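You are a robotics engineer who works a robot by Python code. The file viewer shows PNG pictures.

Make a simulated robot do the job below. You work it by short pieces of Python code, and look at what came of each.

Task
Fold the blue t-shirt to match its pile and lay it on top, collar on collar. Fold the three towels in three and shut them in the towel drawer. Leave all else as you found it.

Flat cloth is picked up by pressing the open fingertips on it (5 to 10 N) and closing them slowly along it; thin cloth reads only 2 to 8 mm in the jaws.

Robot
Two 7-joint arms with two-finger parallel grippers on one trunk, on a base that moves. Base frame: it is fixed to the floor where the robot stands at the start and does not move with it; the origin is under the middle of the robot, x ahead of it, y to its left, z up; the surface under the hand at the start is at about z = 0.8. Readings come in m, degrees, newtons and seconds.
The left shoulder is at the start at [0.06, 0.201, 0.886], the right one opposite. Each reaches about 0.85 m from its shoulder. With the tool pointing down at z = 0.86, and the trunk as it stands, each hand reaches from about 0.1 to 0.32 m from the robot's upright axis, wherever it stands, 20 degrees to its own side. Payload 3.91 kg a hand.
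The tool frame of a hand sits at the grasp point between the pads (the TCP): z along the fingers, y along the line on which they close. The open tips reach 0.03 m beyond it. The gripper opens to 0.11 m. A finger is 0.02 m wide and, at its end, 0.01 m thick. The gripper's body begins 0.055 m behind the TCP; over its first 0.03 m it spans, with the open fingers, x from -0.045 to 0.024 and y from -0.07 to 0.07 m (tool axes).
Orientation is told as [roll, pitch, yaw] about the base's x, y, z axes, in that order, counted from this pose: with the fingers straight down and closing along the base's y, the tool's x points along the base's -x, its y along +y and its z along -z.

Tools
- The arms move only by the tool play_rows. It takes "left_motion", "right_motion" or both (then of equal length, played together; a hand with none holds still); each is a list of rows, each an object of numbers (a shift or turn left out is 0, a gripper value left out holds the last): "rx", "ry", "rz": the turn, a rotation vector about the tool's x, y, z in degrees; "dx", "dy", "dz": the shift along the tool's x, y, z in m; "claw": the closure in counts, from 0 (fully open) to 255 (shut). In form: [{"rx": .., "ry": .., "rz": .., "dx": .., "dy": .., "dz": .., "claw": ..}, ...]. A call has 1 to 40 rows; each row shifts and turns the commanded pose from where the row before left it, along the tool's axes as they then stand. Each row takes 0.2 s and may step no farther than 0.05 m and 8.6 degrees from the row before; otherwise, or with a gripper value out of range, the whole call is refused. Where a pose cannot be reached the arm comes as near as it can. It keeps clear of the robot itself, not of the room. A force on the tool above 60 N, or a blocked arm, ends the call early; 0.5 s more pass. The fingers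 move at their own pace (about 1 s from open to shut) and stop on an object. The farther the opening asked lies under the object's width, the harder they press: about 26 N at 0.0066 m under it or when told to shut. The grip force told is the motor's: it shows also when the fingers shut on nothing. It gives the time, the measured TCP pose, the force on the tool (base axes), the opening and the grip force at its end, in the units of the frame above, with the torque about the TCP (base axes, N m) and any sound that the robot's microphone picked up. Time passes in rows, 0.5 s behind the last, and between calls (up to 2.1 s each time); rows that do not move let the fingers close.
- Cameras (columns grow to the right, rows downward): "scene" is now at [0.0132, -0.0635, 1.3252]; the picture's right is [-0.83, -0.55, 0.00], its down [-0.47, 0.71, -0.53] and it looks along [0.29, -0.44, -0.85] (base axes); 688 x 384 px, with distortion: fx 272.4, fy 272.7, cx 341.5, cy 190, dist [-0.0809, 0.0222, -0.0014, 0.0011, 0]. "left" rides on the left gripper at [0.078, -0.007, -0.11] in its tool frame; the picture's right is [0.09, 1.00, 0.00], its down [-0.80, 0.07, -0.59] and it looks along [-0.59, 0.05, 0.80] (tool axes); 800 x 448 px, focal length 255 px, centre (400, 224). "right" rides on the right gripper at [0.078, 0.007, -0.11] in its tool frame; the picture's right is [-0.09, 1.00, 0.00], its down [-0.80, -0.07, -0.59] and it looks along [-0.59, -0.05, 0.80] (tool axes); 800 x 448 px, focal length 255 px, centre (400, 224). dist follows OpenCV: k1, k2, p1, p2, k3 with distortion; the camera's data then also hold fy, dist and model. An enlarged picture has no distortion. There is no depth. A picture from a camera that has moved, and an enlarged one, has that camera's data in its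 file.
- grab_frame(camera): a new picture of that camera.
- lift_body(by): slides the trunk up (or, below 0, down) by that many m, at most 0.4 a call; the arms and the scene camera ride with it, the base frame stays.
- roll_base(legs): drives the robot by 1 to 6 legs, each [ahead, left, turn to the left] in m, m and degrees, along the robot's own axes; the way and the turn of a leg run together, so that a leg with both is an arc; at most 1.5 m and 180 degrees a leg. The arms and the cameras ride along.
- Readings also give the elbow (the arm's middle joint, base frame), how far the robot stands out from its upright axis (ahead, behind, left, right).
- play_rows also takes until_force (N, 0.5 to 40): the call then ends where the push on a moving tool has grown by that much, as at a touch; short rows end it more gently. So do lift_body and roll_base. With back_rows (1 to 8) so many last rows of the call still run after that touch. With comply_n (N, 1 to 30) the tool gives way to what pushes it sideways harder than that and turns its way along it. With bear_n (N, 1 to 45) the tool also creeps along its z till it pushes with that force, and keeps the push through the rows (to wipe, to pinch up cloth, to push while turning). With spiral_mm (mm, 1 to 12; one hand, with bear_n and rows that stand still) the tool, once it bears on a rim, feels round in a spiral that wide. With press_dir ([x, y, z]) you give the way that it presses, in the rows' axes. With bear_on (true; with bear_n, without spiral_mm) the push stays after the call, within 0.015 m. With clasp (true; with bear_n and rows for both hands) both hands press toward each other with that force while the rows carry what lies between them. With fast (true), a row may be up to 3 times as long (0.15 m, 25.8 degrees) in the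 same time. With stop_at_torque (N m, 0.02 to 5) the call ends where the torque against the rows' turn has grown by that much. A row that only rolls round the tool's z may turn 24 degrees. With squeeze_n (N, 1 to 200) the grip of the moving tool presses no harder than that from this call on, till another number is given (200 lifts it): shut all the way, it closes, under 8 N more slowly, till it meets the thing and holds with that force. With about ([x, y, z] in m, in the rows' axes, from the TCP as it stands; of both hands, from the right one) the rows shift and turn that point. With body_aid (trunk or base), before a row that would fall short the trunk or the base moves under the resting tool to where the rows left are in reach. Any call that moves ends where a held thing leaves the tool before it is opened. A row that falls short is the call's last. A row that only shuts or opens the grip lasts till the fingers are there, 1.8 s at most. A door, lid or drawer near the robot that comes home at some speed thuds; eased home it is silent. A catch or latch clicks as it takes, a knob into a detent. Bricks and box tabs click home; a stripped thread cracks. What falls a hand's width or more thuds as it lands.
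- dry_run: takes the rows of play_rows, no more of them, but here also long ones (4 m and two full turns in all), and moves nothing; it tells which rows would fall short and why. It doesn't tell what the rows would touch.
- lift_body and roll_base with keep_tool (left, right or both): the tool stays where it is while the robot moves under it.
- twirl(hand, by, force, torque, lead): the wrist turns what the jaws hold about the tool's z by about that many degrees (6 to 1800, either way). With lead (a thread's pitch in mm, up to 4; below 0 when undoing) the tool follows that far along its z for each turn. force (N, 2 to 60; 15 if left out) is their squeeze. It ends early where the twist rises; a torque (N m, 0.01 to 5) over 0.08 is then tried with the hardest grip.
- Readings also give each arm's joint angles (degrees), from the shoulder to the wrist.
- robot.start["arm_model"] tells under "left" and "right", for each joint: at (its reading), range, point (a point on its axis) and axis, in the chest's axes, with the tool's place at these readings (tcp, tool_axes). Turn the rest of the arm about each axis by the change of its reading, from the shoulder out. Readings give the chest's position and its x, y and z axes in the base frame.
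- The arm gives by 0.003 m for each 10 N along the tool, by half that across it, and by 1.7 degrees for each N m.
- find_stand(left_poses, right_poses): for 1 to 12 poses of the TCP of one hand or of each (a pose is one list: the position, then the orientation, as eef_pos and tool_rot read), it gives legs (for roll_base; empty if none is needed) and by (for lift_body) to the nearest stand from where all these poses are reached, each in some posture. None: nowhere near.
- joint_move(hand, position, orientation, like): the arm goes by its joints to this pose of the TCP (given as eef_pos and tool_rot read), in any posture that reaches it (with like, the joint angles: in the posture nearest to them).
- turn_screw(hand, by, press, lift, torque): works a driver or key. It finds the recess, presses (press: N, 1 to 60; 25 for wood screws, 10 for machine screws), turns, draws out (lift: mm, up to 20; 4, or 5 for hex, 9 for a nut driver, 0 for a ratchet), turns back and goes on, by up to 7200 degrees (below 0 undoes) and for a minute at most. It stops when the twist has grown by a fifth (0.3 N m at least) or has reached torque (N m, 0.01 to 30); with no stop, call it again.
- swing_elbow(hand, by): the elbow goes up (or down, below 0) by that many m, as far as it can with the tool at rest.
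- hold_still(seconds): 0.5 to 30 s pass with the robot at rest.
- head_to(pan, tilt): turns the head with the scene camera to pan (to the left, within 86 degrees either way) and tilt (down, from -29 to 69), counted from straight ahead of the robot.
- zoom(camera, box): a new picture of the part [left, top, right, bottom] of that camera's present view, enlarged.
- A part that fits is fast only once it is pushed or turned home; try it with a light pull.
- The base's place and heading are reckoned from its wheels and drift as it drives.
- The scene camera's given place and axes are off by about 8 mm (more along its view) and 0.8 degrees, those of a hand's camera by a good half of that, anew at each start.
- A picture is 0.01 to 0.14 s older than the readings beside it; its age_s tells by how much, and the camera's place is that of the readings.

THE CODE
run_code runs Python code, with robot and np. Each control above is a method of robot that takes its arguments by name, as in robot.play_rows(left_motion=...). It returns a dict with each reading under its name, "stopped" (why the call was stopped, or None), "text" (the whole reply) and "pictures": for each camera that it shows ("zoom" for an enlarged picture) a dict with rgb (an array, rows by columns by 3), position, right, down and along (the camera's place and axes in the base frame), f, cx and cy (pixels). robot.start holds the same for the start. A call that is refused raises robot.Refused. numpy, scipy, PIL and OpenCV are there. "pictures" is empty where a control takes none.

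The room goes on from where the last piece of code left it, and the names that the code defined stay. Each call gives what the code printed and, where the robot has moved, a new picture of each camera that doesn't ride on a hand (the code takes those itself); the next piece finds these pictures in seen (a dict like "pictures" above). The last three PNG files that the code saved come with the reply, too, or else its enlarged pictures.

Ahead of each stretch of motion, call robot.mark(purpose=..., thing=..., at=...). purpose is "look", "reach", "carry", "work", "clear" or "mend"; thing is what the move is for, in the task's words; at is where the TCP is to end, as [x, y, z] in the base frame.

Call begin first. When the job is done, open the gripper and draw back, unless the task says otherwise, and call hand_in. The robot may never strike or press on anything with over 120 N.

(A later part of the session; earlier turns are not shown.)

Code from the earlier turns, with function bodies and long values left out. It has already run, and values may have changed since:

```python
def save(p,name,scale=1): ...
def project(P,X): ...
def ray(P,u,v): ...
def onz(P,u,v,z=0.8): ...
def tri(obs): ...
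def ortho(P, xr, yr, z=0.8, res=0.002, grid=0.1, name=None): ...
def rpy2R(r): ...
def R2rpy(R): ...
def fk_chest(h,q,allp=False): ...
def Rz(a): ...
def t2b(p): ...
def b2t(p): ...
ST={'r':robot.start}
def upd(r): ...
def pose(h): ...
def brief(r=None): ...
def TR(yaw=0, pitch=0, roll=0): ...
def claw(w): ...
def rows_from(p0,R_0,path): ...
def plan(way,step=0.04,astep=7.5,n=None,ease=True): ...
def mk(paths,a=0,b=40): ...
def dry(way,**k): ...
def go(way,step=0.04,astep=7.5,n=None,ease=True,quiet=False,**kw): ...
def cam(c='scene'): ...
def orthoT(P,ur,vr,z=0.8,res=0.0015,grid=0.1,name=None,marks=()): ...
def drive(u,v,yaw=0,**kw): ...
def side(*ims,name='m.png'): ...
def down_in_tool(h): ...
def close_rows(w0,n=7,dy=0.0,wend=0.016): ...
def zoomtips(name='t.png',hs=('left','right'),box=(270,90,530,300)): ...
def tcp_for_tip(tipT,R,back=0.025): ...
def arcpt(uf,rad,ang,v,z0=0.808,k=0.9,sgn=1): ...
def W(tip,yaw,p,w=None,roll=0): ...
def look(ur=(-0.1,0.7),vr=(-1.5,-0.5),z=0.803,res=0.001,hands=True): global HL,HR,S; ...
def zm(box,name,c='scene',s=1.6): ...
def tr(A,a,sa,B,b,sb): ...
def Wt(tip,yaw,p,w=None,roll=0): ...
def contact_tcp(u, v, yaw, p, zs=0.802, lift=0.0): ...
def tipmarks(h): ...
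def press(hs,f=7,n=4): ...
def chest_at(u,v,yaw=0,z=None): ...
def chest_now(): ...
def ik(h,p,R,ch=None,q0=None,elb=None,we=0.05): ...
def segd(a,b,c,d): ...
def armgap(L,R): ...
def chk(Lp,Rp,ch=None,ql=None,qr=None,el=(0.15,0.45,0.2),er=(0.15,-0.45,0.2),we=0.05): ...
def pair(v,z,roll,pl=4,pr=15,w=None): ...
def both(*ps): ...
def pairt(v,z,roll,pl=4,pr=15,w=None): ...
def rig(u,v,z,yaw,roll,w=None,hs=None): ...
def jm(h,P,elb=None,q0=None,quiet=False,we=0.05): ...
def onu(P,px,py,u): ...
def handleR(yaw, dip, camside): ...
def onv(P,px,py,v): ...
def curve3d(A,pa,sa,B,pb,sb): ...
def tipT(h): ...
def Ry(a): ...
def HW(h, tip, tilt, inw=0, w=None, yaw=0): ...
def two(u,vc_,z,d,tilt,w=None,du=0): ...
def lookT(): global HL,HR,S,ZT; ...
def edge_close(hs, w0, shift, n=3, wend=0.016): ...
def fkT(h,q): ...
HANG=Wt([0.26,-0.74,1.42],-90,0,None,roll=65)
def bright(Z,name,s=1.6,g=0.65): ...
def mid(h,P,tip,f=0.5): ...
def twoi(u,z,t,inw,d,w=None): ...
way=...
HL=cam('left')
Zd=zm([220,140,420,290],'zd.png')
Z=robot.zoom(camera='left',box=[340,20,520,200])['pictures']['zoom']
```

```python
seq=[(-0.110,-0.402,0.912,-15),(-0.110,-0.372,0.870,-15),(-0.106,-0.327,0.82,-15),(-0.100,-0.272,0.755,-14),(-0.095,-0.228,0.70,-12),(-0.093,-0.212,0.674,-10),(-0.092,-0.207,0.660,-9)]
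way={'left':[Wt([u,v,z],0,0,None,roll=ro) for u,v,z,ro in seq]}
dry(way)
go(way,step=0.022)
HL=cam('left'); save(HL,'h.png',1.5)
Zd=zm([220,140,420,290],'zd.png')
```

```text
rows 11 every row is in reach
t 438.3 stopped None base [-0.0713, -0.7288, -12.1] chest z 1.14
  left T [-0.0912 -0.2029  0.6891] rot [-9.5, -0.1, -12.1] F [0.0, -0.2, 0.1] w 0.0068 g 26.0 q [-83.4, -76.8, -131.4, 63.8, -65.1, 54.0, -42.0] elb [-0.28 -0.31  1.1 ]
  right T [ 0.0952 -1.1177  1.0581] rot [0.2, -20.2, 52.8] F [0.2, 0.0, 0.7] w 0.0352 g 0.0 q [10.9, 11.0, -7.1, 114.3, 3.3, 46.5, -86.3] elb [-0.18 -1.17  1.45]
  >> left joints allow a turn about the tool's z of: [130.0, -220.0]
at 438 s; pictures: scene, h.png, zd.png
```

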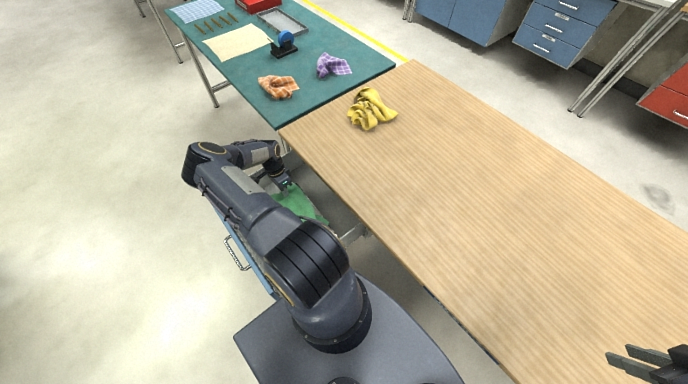

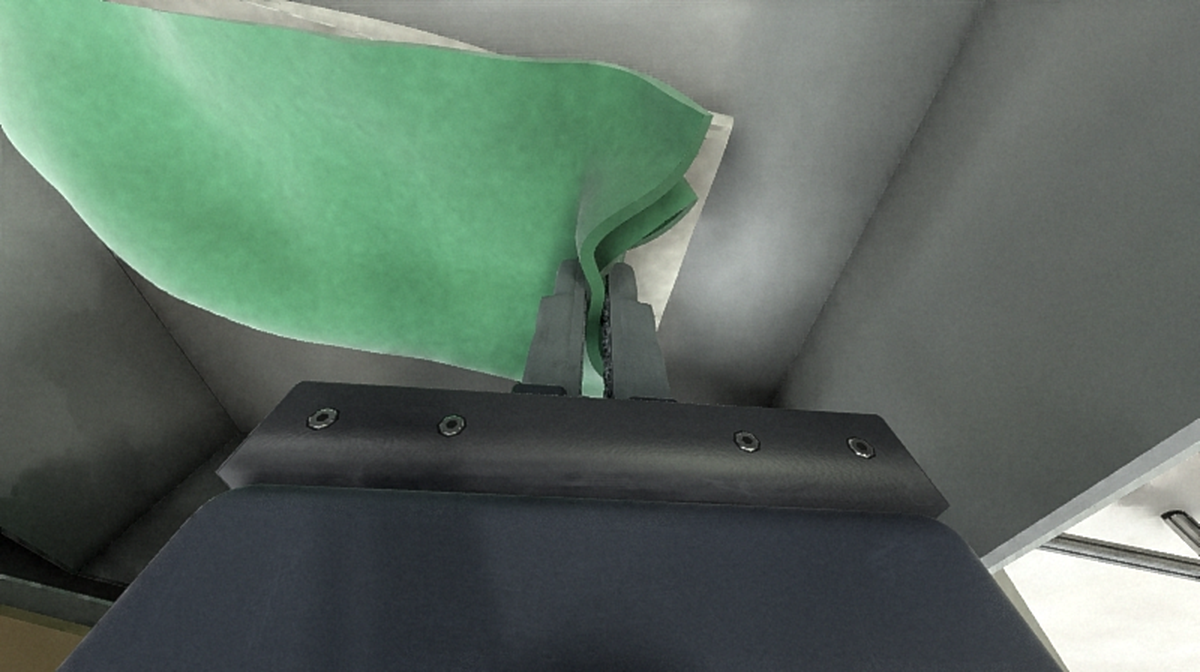

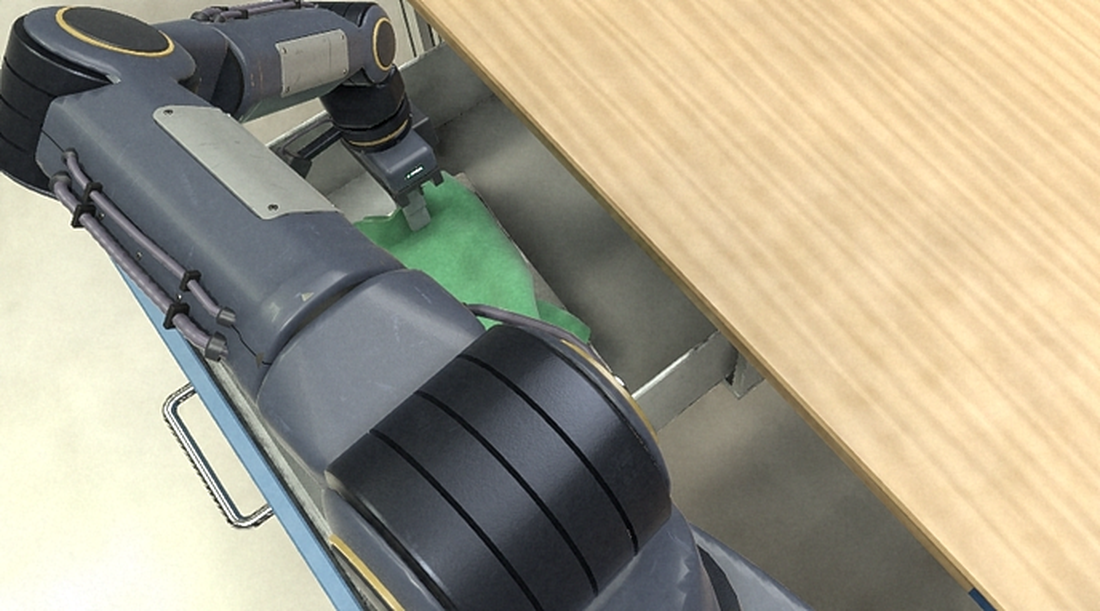

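```python
Zd=robot.zoom(camera='scene',box=[275,180,355,240])['pictures']['zoom']; bright(Zd,'zd.png',1.6,0.8)
Zr=robot.zoom(camera='right',box=[500,170,640,270])['pictures']['zoom']; bright(Zr,'zr.png',1.5,0.8)
Zl=robot.zoom(camera='left',box=[0,0,400,280])['pictures']['zoom']; bright(Zl,'zl.png',1.5,1)
for px in [(590,335),(540,300),(535,280),(487,325)]: print([b2t(onz(Zd if False else seen['scene'],0,0,0.65)).round(2)][0] if False else '',end='')
```

```text
at 438 s; pictures: zd.png, zr.png, zl.png
```

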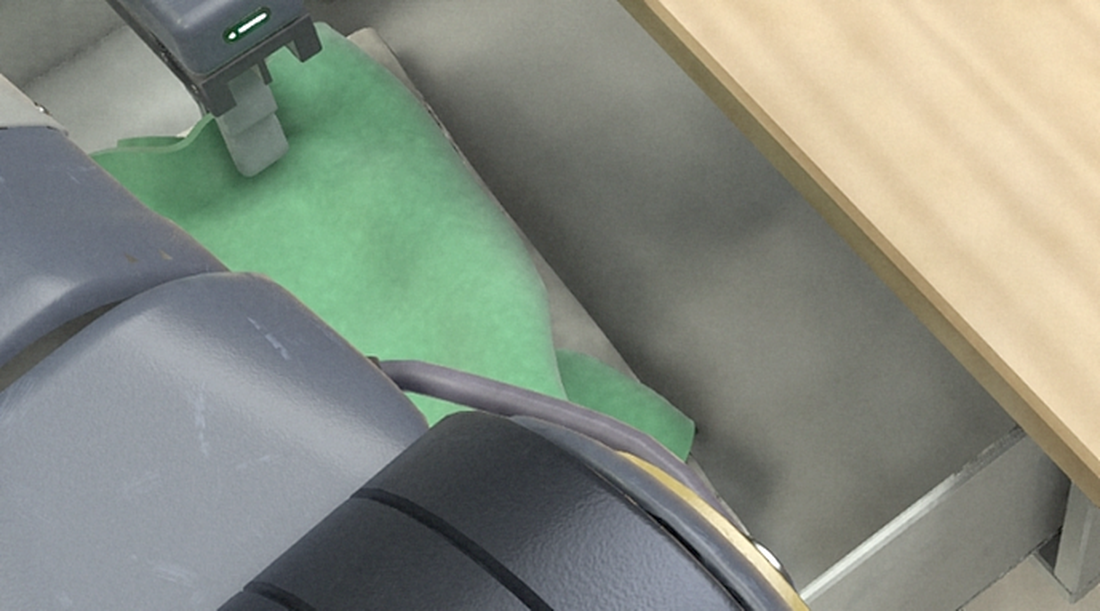

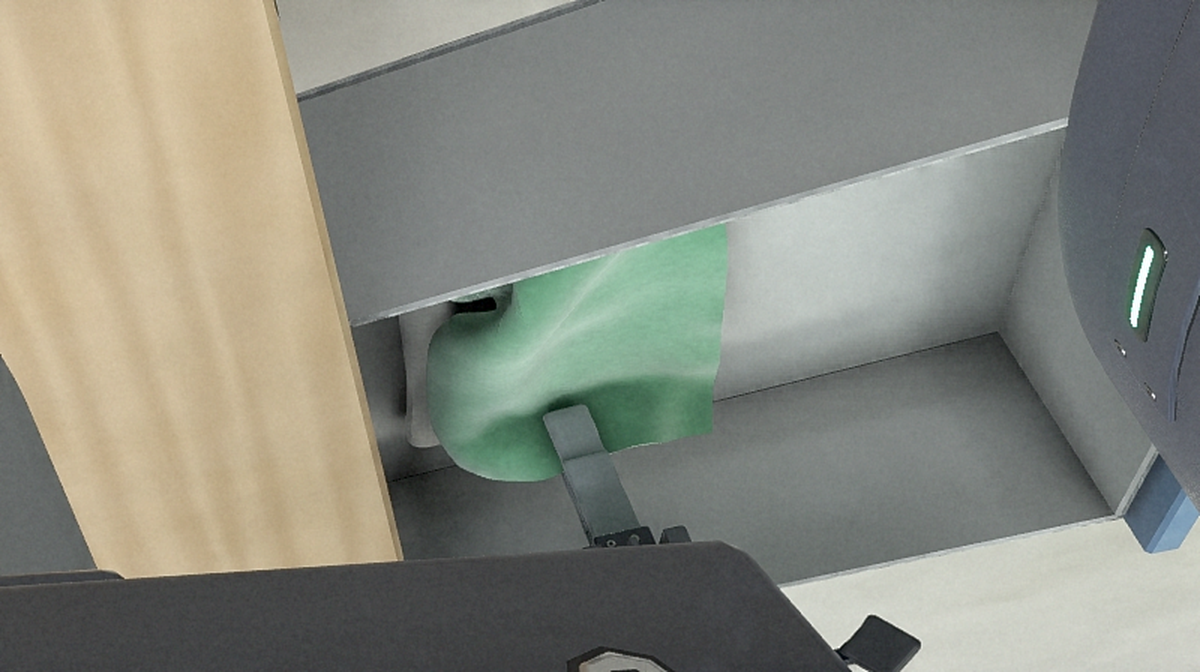

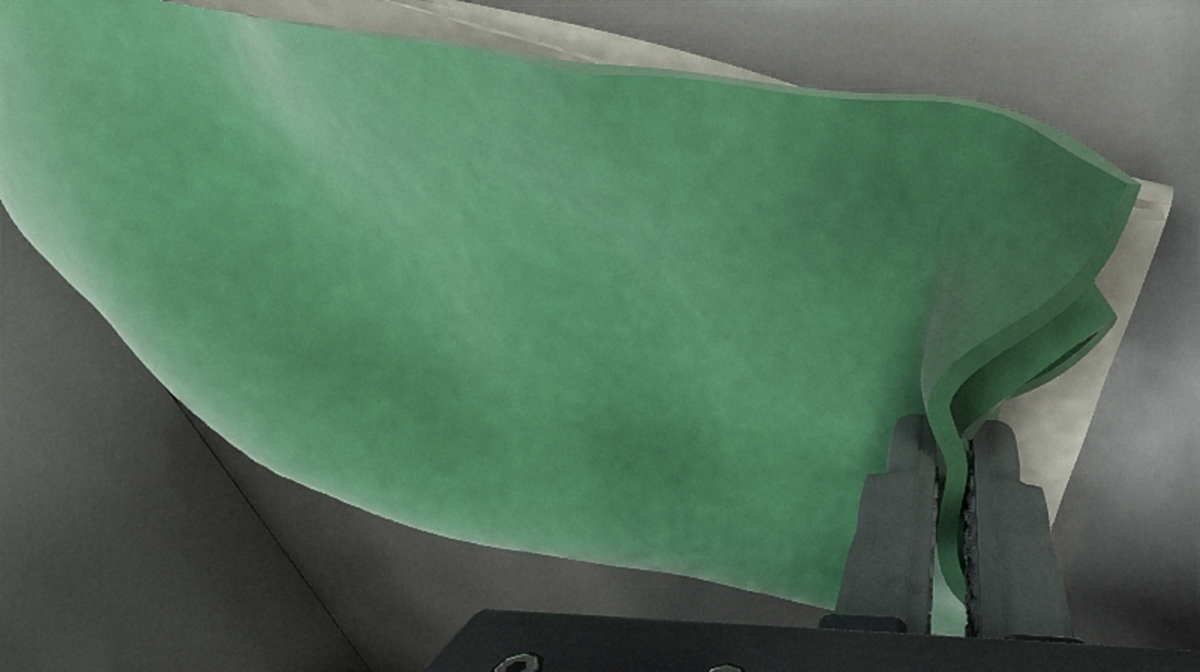

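```python
for px in [(695,428),(688,458),(557,350),(547,290),(565,400),(370,30)]: print(px,[b2t(onz(Zd,px[0]/1.6,px[1]/1.6,z)).round(3) for z in (0.645,0.66,0.68)])
for px in [(455,303),(510,288),(728,225),(430,380)]: print('r',px,[b2t(onz(Zr,px[0]/1.5,px[1]/1.5,z)).round(3) for z in (0.645,0.66,0.68)])
```

```text
(695, 428) [array([-0.035, -0.415,  0.645]), array([-0.039, -0.421,  0.66 ]), array([-0.044, -0.428,  0.68 ])]
(688, 458) [array([-0.045, -0.422,  0.645]), array([-0.048, -0.428,  0.66 ]), array([-0.053, -0.436,  0.68 ])]
(557, 350) [array([-0.055, -0.356,  0.645]), array([-0.059, -0.363,  0.66 ]), array([-0.063, -0.372,  0.68 ])]
(547, 290) [array([-0.042, -0.333,  0.645]), array([-0.046, -0.34 ,  0.66 ]), array([-0.051, -0.35 ,  0.68 ])]
(565, 400) [array([-0.065, -0.374,  0.645]), array([-0.069, -0.381,  0.66 ]), array([-0.073, -0.39 ,  0.68 ])]
(370, 30) [array([-0.026, -0.191,  0.645]), array([-0.03, -0.2 ,  0.66]), array([-0.035, -0.213,  0.68 ])]
r (455, 303) [array([-0.06 , -0.329,  0.645]), array([-0.057, -0.357,  0.66 ]), array([-0.053, -0.393,  0.68 ])]
r (510, 288) [array([-0.085, -0.329,  0.645]), array([-0.081, -0.356,  0.66 ]), array([-0.076, -0.392,  0.68 ])]
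r (728, 225) [array([-0.18 , -0.33 ,  0.645]), array([-0.174, -0.357,  0.66 ]), array([-0.165, -0.393,  0.68 ])]
r (430, 380) [array([-0.043, -0.254,  0.645]), array([-0.04 , -0.283,  0.66 ]), array([-0.037, -0.322,  0.68 ])]
at 438 s; pictures: none, as the robot has not moved
```

```python
robot.mark(purpose='mend',thing='green towel',at=t2b([-0.09,-0.207,0.69]).tolist())
seq=[(-0.097,-0.25,0.74,-12),(-0.103,-0.34,0.86,-15),(-0.106,-0.42,0.935,-15),(-0.106,-0.465,0.935,-15)]
go({'left':[Wt([u,v,z],0,0,None,roll=ro) for u,v,z,ro in seq]},step=0.028)
HL=cam('left'); save(HL,'h.png',1.5)
Zd=robot.zoom(camera='scene',box=[275,170,375,250])['pictures']['zoom']; bright(Zd,'zd.png',1.6,0.8)
Zr=robot.zoom(camera='right',box=[480,170,680,330])['pictures']['zoom']; bright(Zr,'zr.png',1.5,0.8)
```

```text
t 442.1 stopped None base [-0.0713, -0.7288, -12.1] chest z 1.1391
  left T [-0.1064 -0.4593  0.9631] rot [-14.5, 0.1, -12.2] F [-0.7, -0.4, -0.9] w 0.0068 g 25.8 q [-55.3, -25.1, -100.8, 131.4, -40.7, 47.0, -18.3] elb [-0.32 -0.42  1.39]
  right T [ 0.0951 -1.1185  1.0579] rot [0.2, -20.2, 52.8] F [0.1, -0.3, 0.6] w 0.0352 g 0.1 q [10.8, 10.9, -7.1, 114.2, 3.3, 46.7, -86.1] elb [-0.18 -1.17  1.45]
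  >> left joints allow a turn about the tool's z of: [180.0, -210.0]
at 443 s; pictures: scene, h.png, zd.png, zr.png
```

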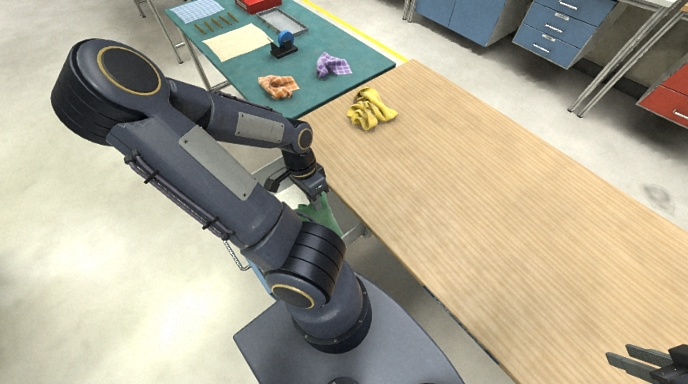

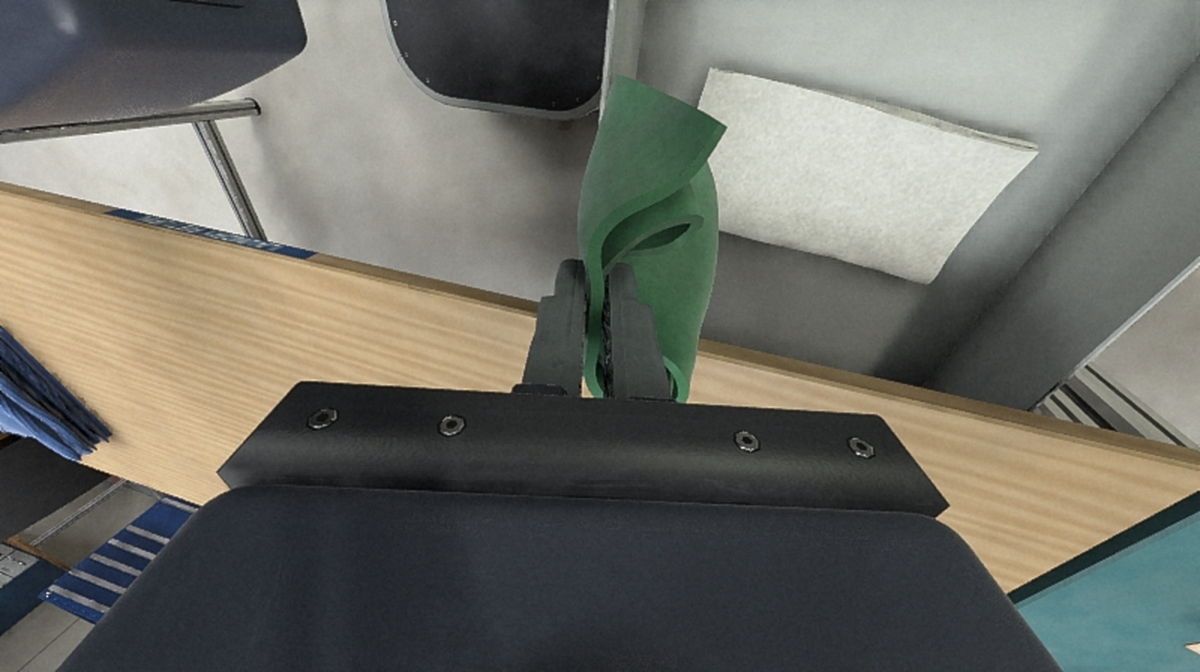

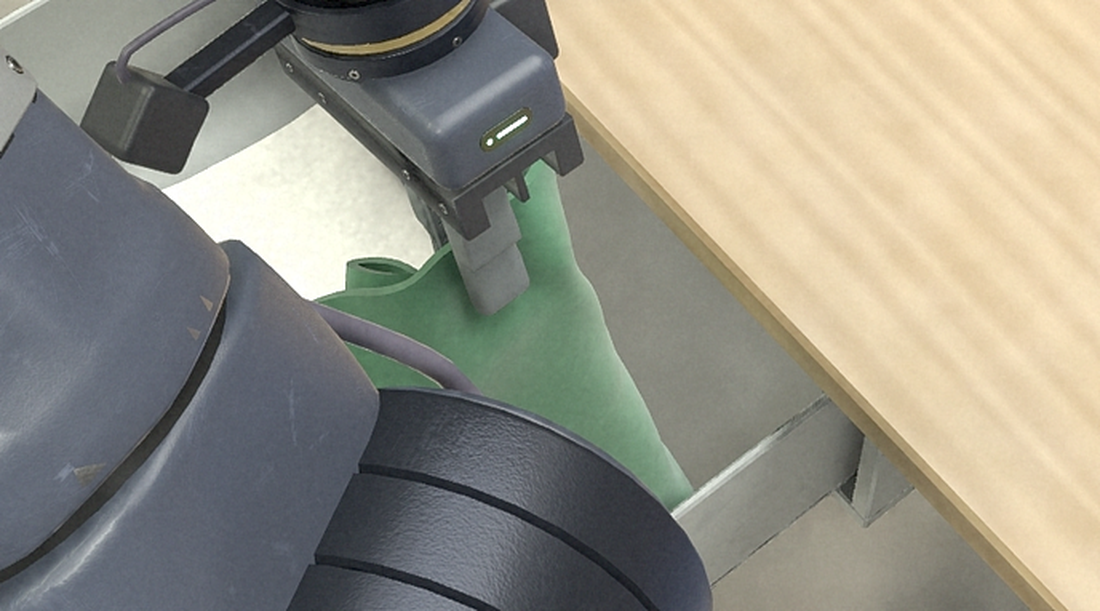

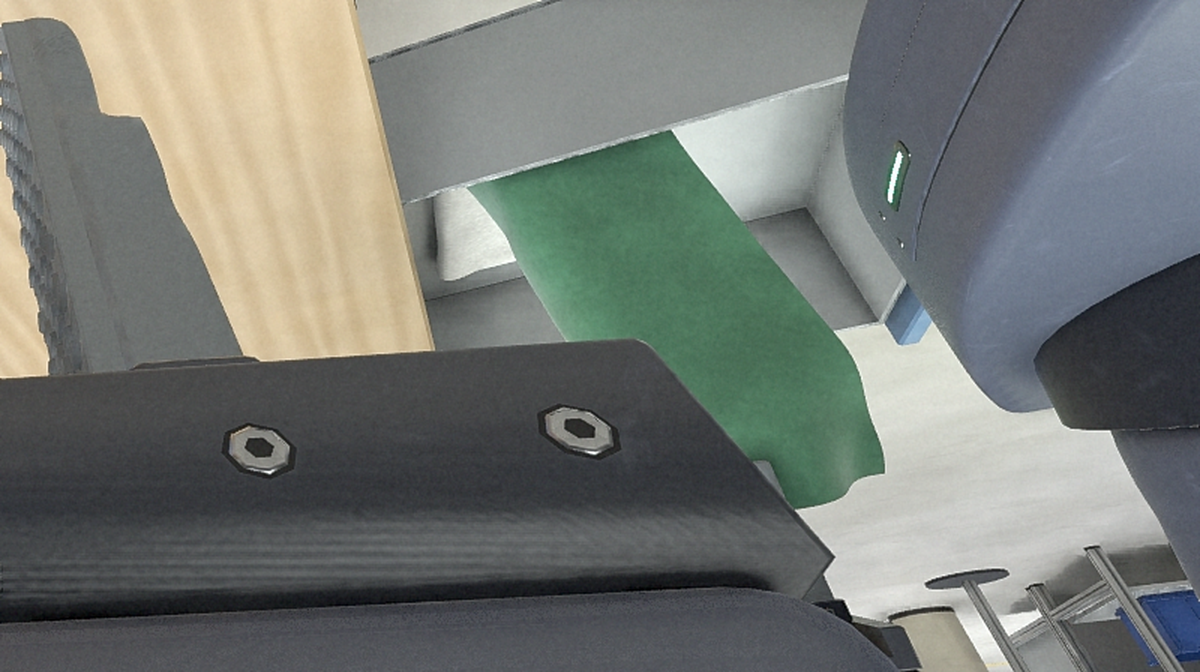

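```python
seq=[(-0.106,-0.455,0.908,-15),(-0.106,-0.412,0.893,-15),(-0.105,-0.362,0.872,-15),(-0.102,-0.312,0.838,-15),(-0.099,-0.263,0.788,-14),(-0.095,-0.226,0.725,-12),(-0.093,-0.211,0.68,-10),(-0.092,-0.207,0.660,-9)]
go({'left':[Wt([u,v,z],0,0,None,roll=ro) for u,v,z,ro in seq]},step=0.02)
HL=cam('left'); save(HL,'h.png',1.5)
Zd=robot.zoom(camera='scene',box=[275,170,375,250])['pictures']['zoom']; bright(Zd,'zd.png',1.6,0.8)
Zr=robot.zoom(camera='right',box=[500,170,640,270])['pictures']['zoom']; bright(Zr,'zr.png',1.5,0.8)
```

```text
t 449.0 stopped None base [-0.0713, -0.7288, -12.1] chest z 1.1388
  left T [-0.0914 -0.2026  0.6881] rot [-9.6, 0.0, -12.2] F [-0.2, 0.1, 0.1] w 0.0068 g 25.9 q [-83.6, -76.5, -132.1, 63.7, -64.2, 53.7, -42.4] elb [-0.28 -0.31  1.1 ]
  right T [ 0.0951 -1.1176  1.0581] rot [0.2, -20.2, 52.8] F [0.2, -0.2, 0.6] w 0.0352 g 0.1 q [10.8, 10.8, -7.1, 114.2, 3.3, 46.7, -86.1] elb [-0.18 -1.17  1.45]
  >> left joints allow a turn about the tool's z of: [130.0, -220.0]
at 449 s; pictures: scene, h.png, zd.png, zr.png
```

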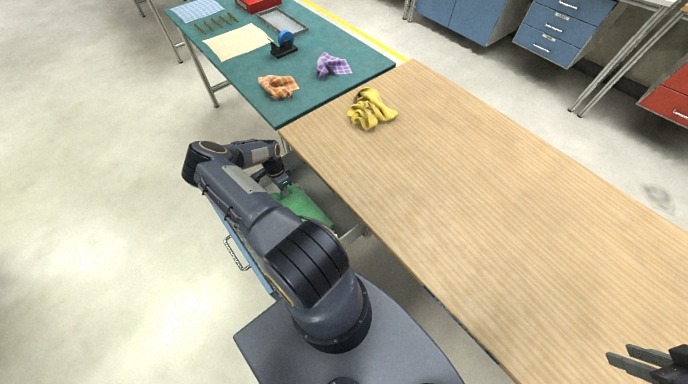

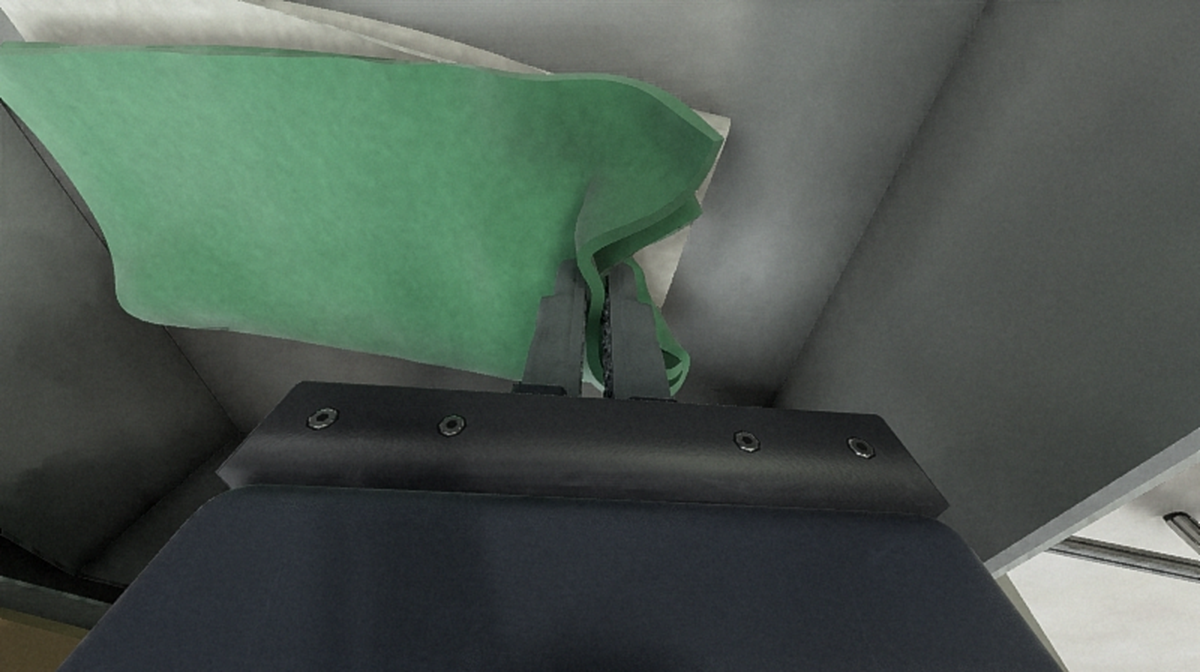

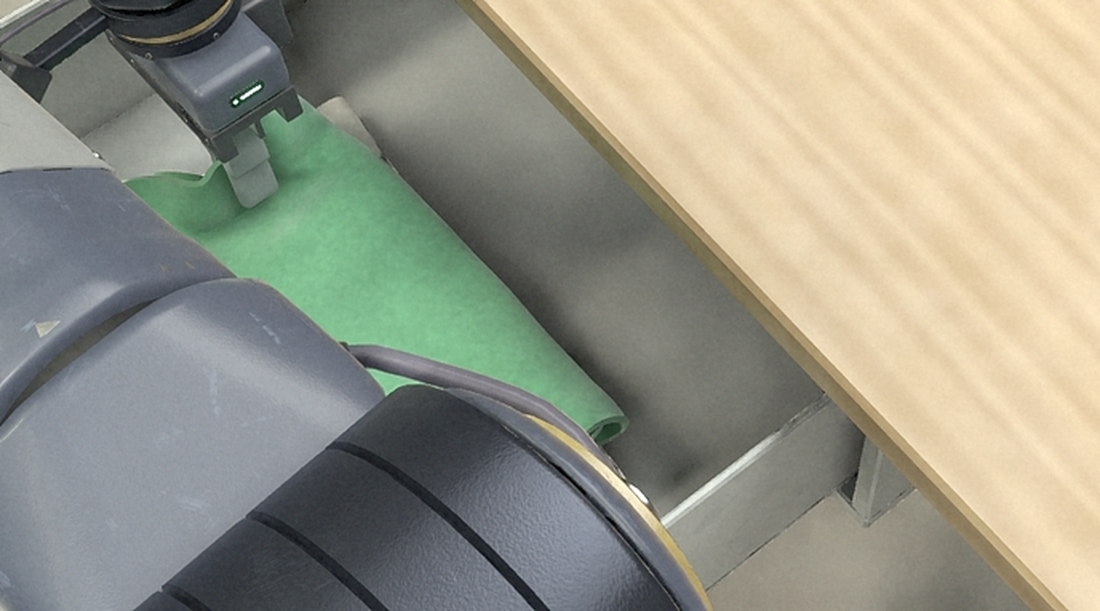

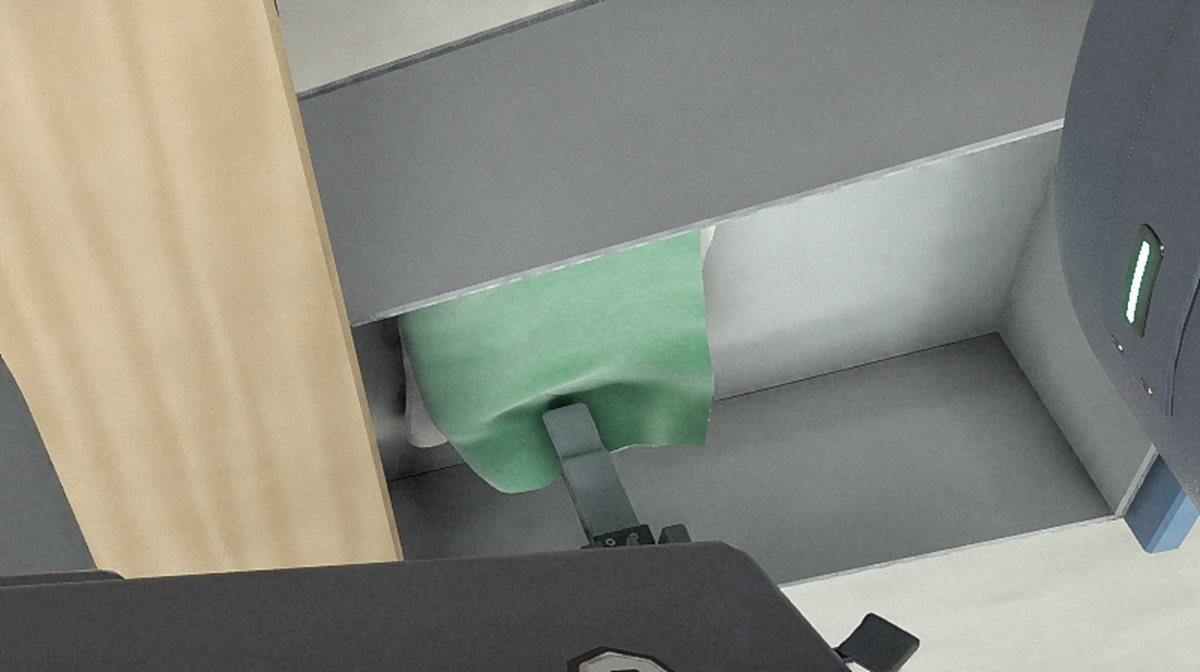

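```python
robot.mark(purpose='clear',thing='green towel',at=t2b([-0.10,-0.27,0.87]).tolist())
go({'left':[Wt([-0.092,-0.197,0.661],0,0,0.055,roll=-7)]},n=4,ease=False,quiet=True)
Za=robot.zoom(camera='left',box=[250,30,550,280])['pictures']['zoom']; save(Za,'t.png',1.4)
go({'left':[Wt([-0.093,-0.197,0.70],0,0,0.055,roll=-4),Wt([-0.098,-0.23,0.77],0,0,0.05,roll=-2),Wt([-0.10,-0.27,0.84],0,0,0.045,roll=0)]},step=0.028)
HL=cam('left'); save(HL,'h.png',1.5)
Zd=robot.zoom(camera='scene',box=[265,165,365,245])['pictures']['zoom']; bright(Zd,'zd.png',1.6,0.8)
```

```text
t 452.6 stopped None base [-0.0713, -0.7288, -12.1] chest z 1.1396
  left T [-0.1007 -0.2716  0.8693] rot [0.2, -0.3, -12.2] F [0.1, 0.0, 0.0] w 0.0445 g 0.1 q [-70.4, -45.6, -122.5, 104.7, -69.4, 47.6, -18.0] elb [-0.32 -0.35  1.28]
  right T [ 0.095  -1.118   1.0581] rot [0.2, -20.2, 52.8] F [0.2, -0.2, 0.4] w 0.0352 g 0.0 q [10.9, 10.9, -7.1, 114.2, 3.3, 46.6, -86.2] elb [-0.18 -1.17  1.45]
  >> left joints allow a turn about the tool's z of: [150.0, -200.0]
at 453 s; pictures: scene, t.png, h.png, zd.png
```

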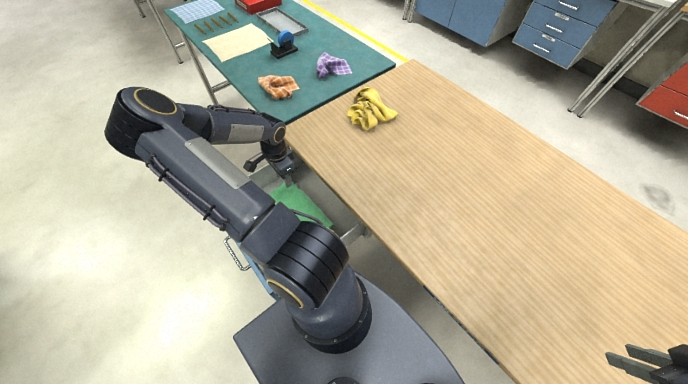

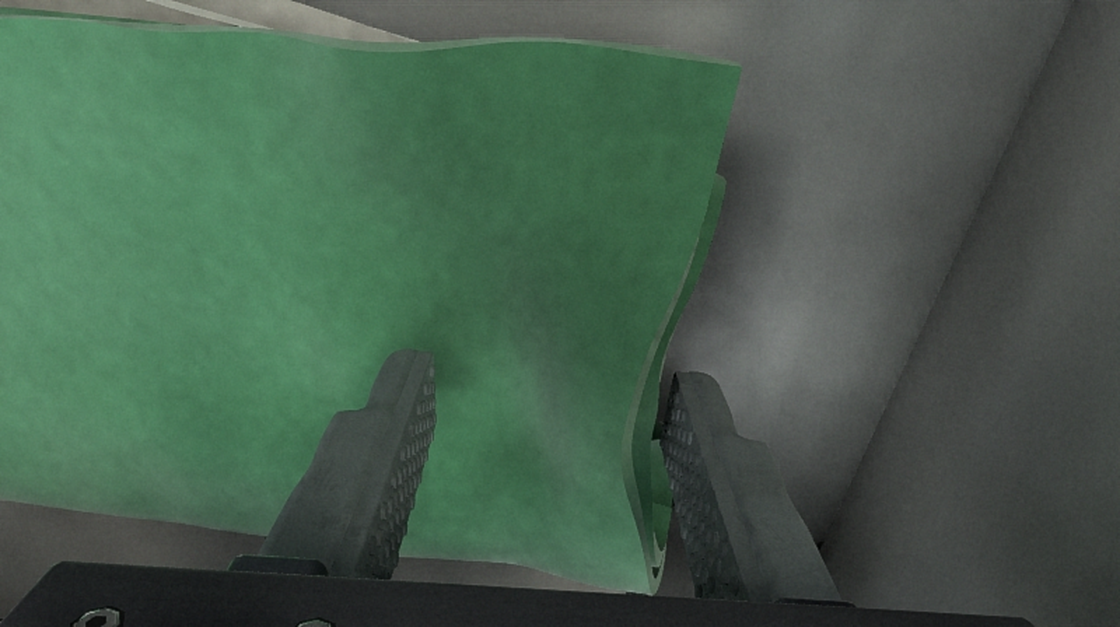

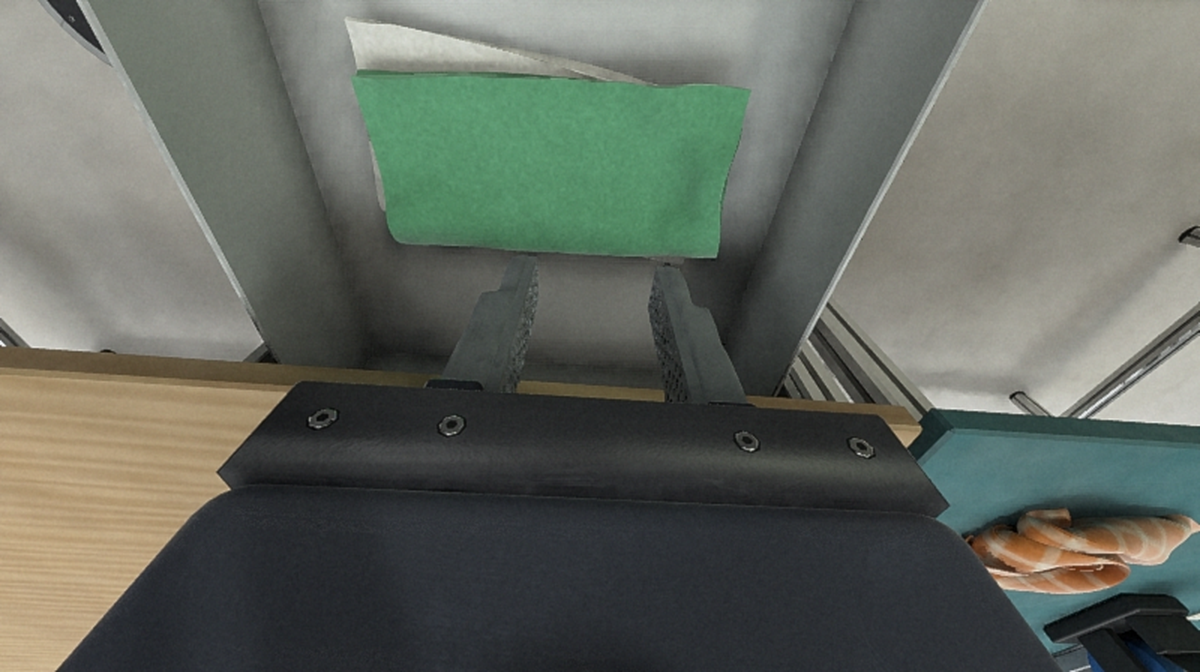

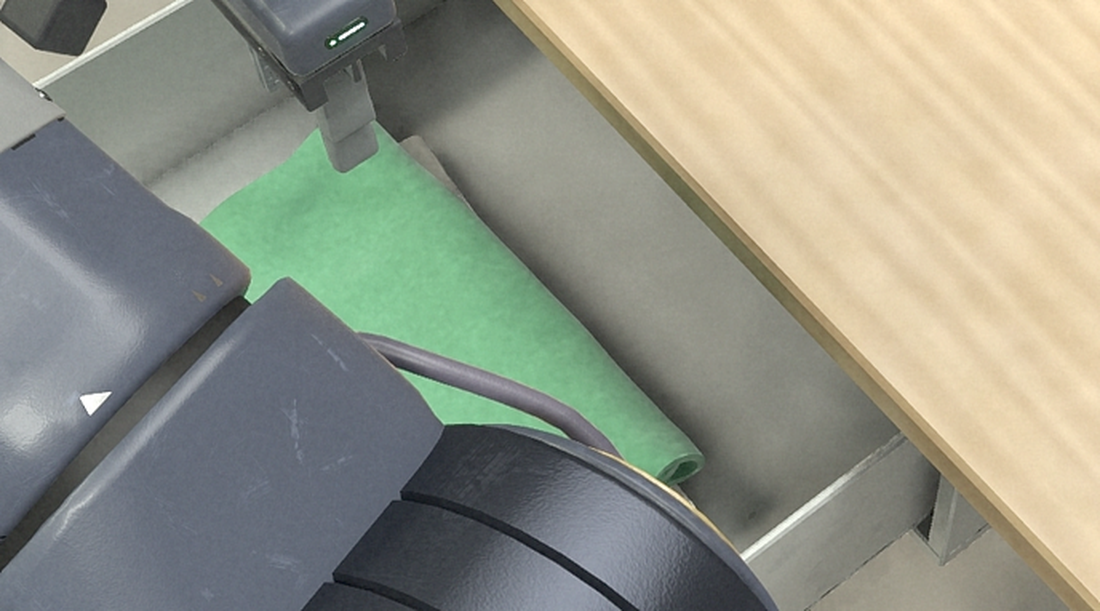

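```python
for px in [(355,72),(750,90),(717,257),(398,243)]: print('green',b2t(onz(HL,px[0]/1.5,px[1]/1.5,0.657)).round(3))
ZY=zm([338,82,406,136],'zy.png','scene',1.8)
ZY2=zm([342,100,386,134],'zy2.png','scene',1.8)
orthoT(ZY,(0.2,0.52),(-0.34,-0.02),z=0.805,res=0.0004,grid=0.05,name='o1.png')
```

```text
green [-0.153 -0.445  0.657]
green [-0.167 -0.168  0.657]
green [-0.038 -0.157  0.657]
green [-0.028 -0.444  0.657]
at 453 s; pictures: zy.png, zy2.png, o1.png
```

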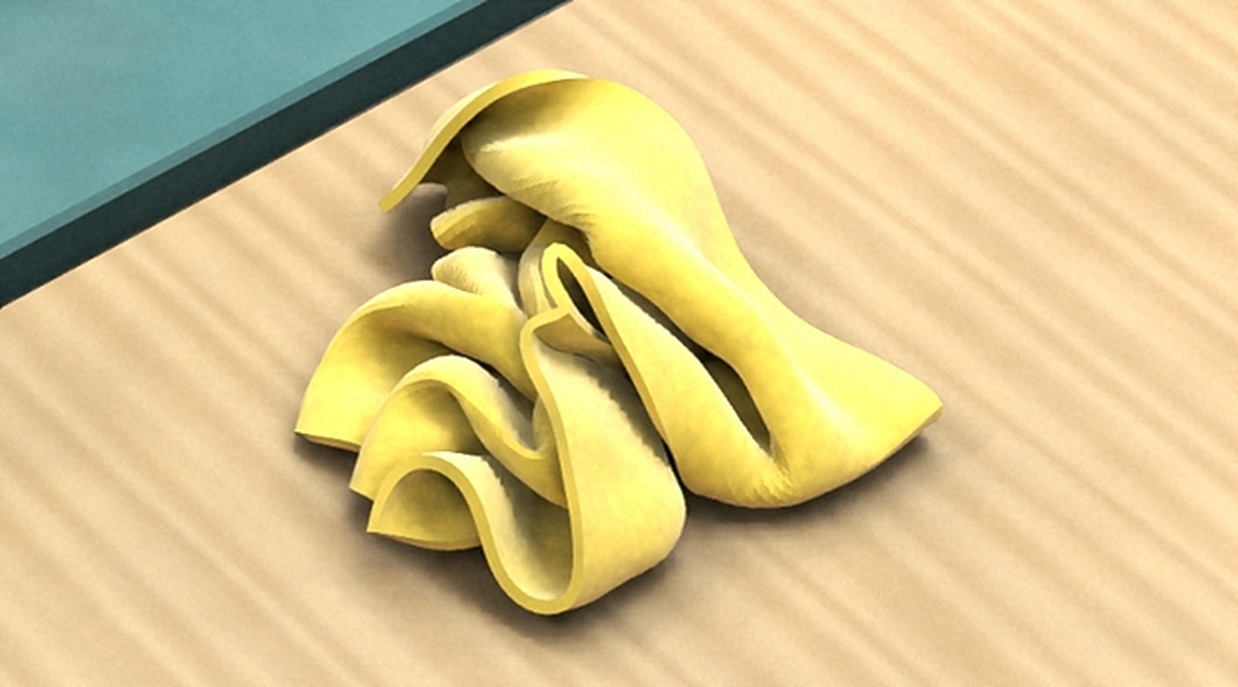

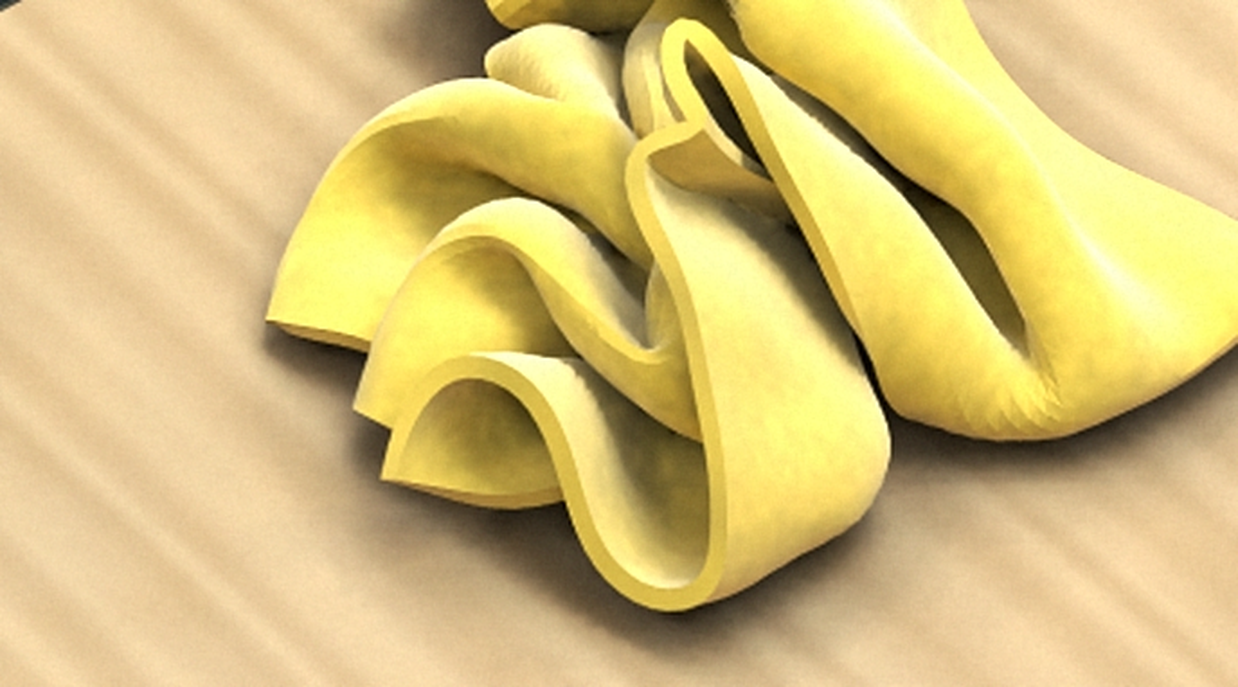

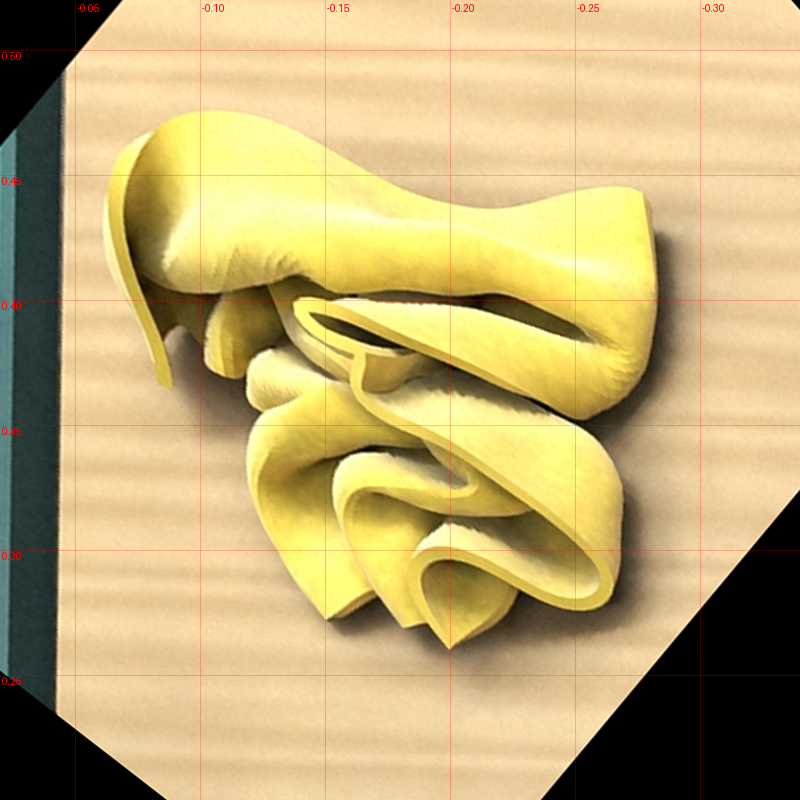

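```python
PG=Wt([0.185,-0.195,0.875],-8,28,0.026)
dry({'left':[Wt([-0.02,-0.25,0.90],-2,10,0.03),PG]})
dry({'left':[Wt([-0.02,-0.25,0.90],-2,10,0.03),PG,Wt([0.275,-0.21,0.812],-15,30,0.026),Wt([0.27,-0.25,1.0],-15,30),HW('left',[0.30,-0.5,1.3],50,0,None,yaw=10),HANG]})
for q0 in ([34,57,7,90,-9,20,-20],ST['r']['left_joint angles']):
    q,e1,e2,pts=ik('left',PG[0],PG[1],None,q0,(0.12,0.45,0.2),0.05); print(q.round(0),e1,e2,b2t(pts[1]).round(2))
```

```text
rows 9 every row is in reach
rows 41 left hand would fall short: row 33, 34, 35, 36, 37, 38, 39, 40 (row 33: joint 1 at its end (1 is at the shoulder); short by 0.027 m and 2.0 degrees; another posture of the arm reaches the last pose; with body_aid the robot looks for a place from which the rows are in reach)
[ 62.  51.  14.  61.   5.  41. -71.] 3.030137219699508e-06 0.0005993042411591965 [-0.12 -0.35  1.26]
[-110.  -54. -147.   61.  -18.   42.  -59.] 3.261283971685847e-06 0.0006369292495346006 [-0.15 -0.33  1.24]
at 453 s; pictures: scene
```

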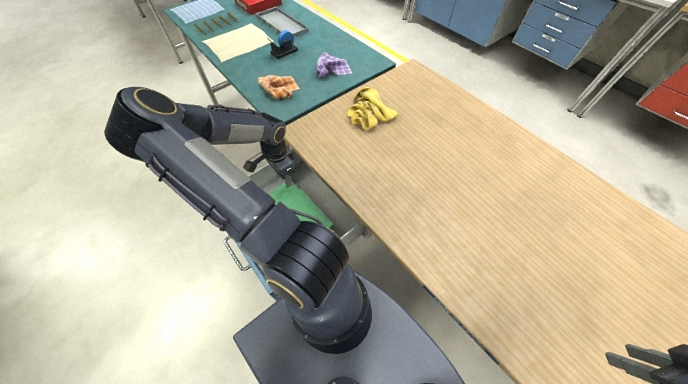

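```python
robot.mark(purpose='reach',thing='yellow towel',at=t2b([0.26,-0.205,0.84]).tolist())
PG=Wt([0.20,-0.195,0.868],-8,26,0.026)
go({'left':[Wt([-0.03,-0.25,0.895],-2,9,0.03),PG]},step=0.035)
HL=cam('left'); save(HL,'h.png',1.5)
ZL=zm([290,50,510,250],'zl.png','left',1.6)
ZS=zm([338,82,406,136],'zs.png','scene',1.4)
```

```text
t 455.2 stopped None base [-0.0713, -0.7288, -12.1] chest z 1.1391
  left T [ 0.1863 -0.1935  0.8933] rot [-0.1, -25.8, -20.3] F [-0.3, -0.4, -0.5] w 0.0257 g 0.0 q [-101.9, -67.4, -113.5, 56.6, -59.6, 54.7, -40.2] elb [-0.18 -0.31  1.16]
  right T [ 0.0953 -1.1176  1.0581] rot [0.2, -20.2, 52.8] F [0.2, -0.4, 0.6] w 0.0352 g 0.0 q [10.8, 10.8, -7.1, 114.3, 3.3, 46.6, -86.2] elb [-0.18 -1.17  1.45]
  >> left joints allow a turn about the tool's z of: [130.0, -220.0]
at 455 s; pictures: scene, h.png, zl.png, zs.png
```

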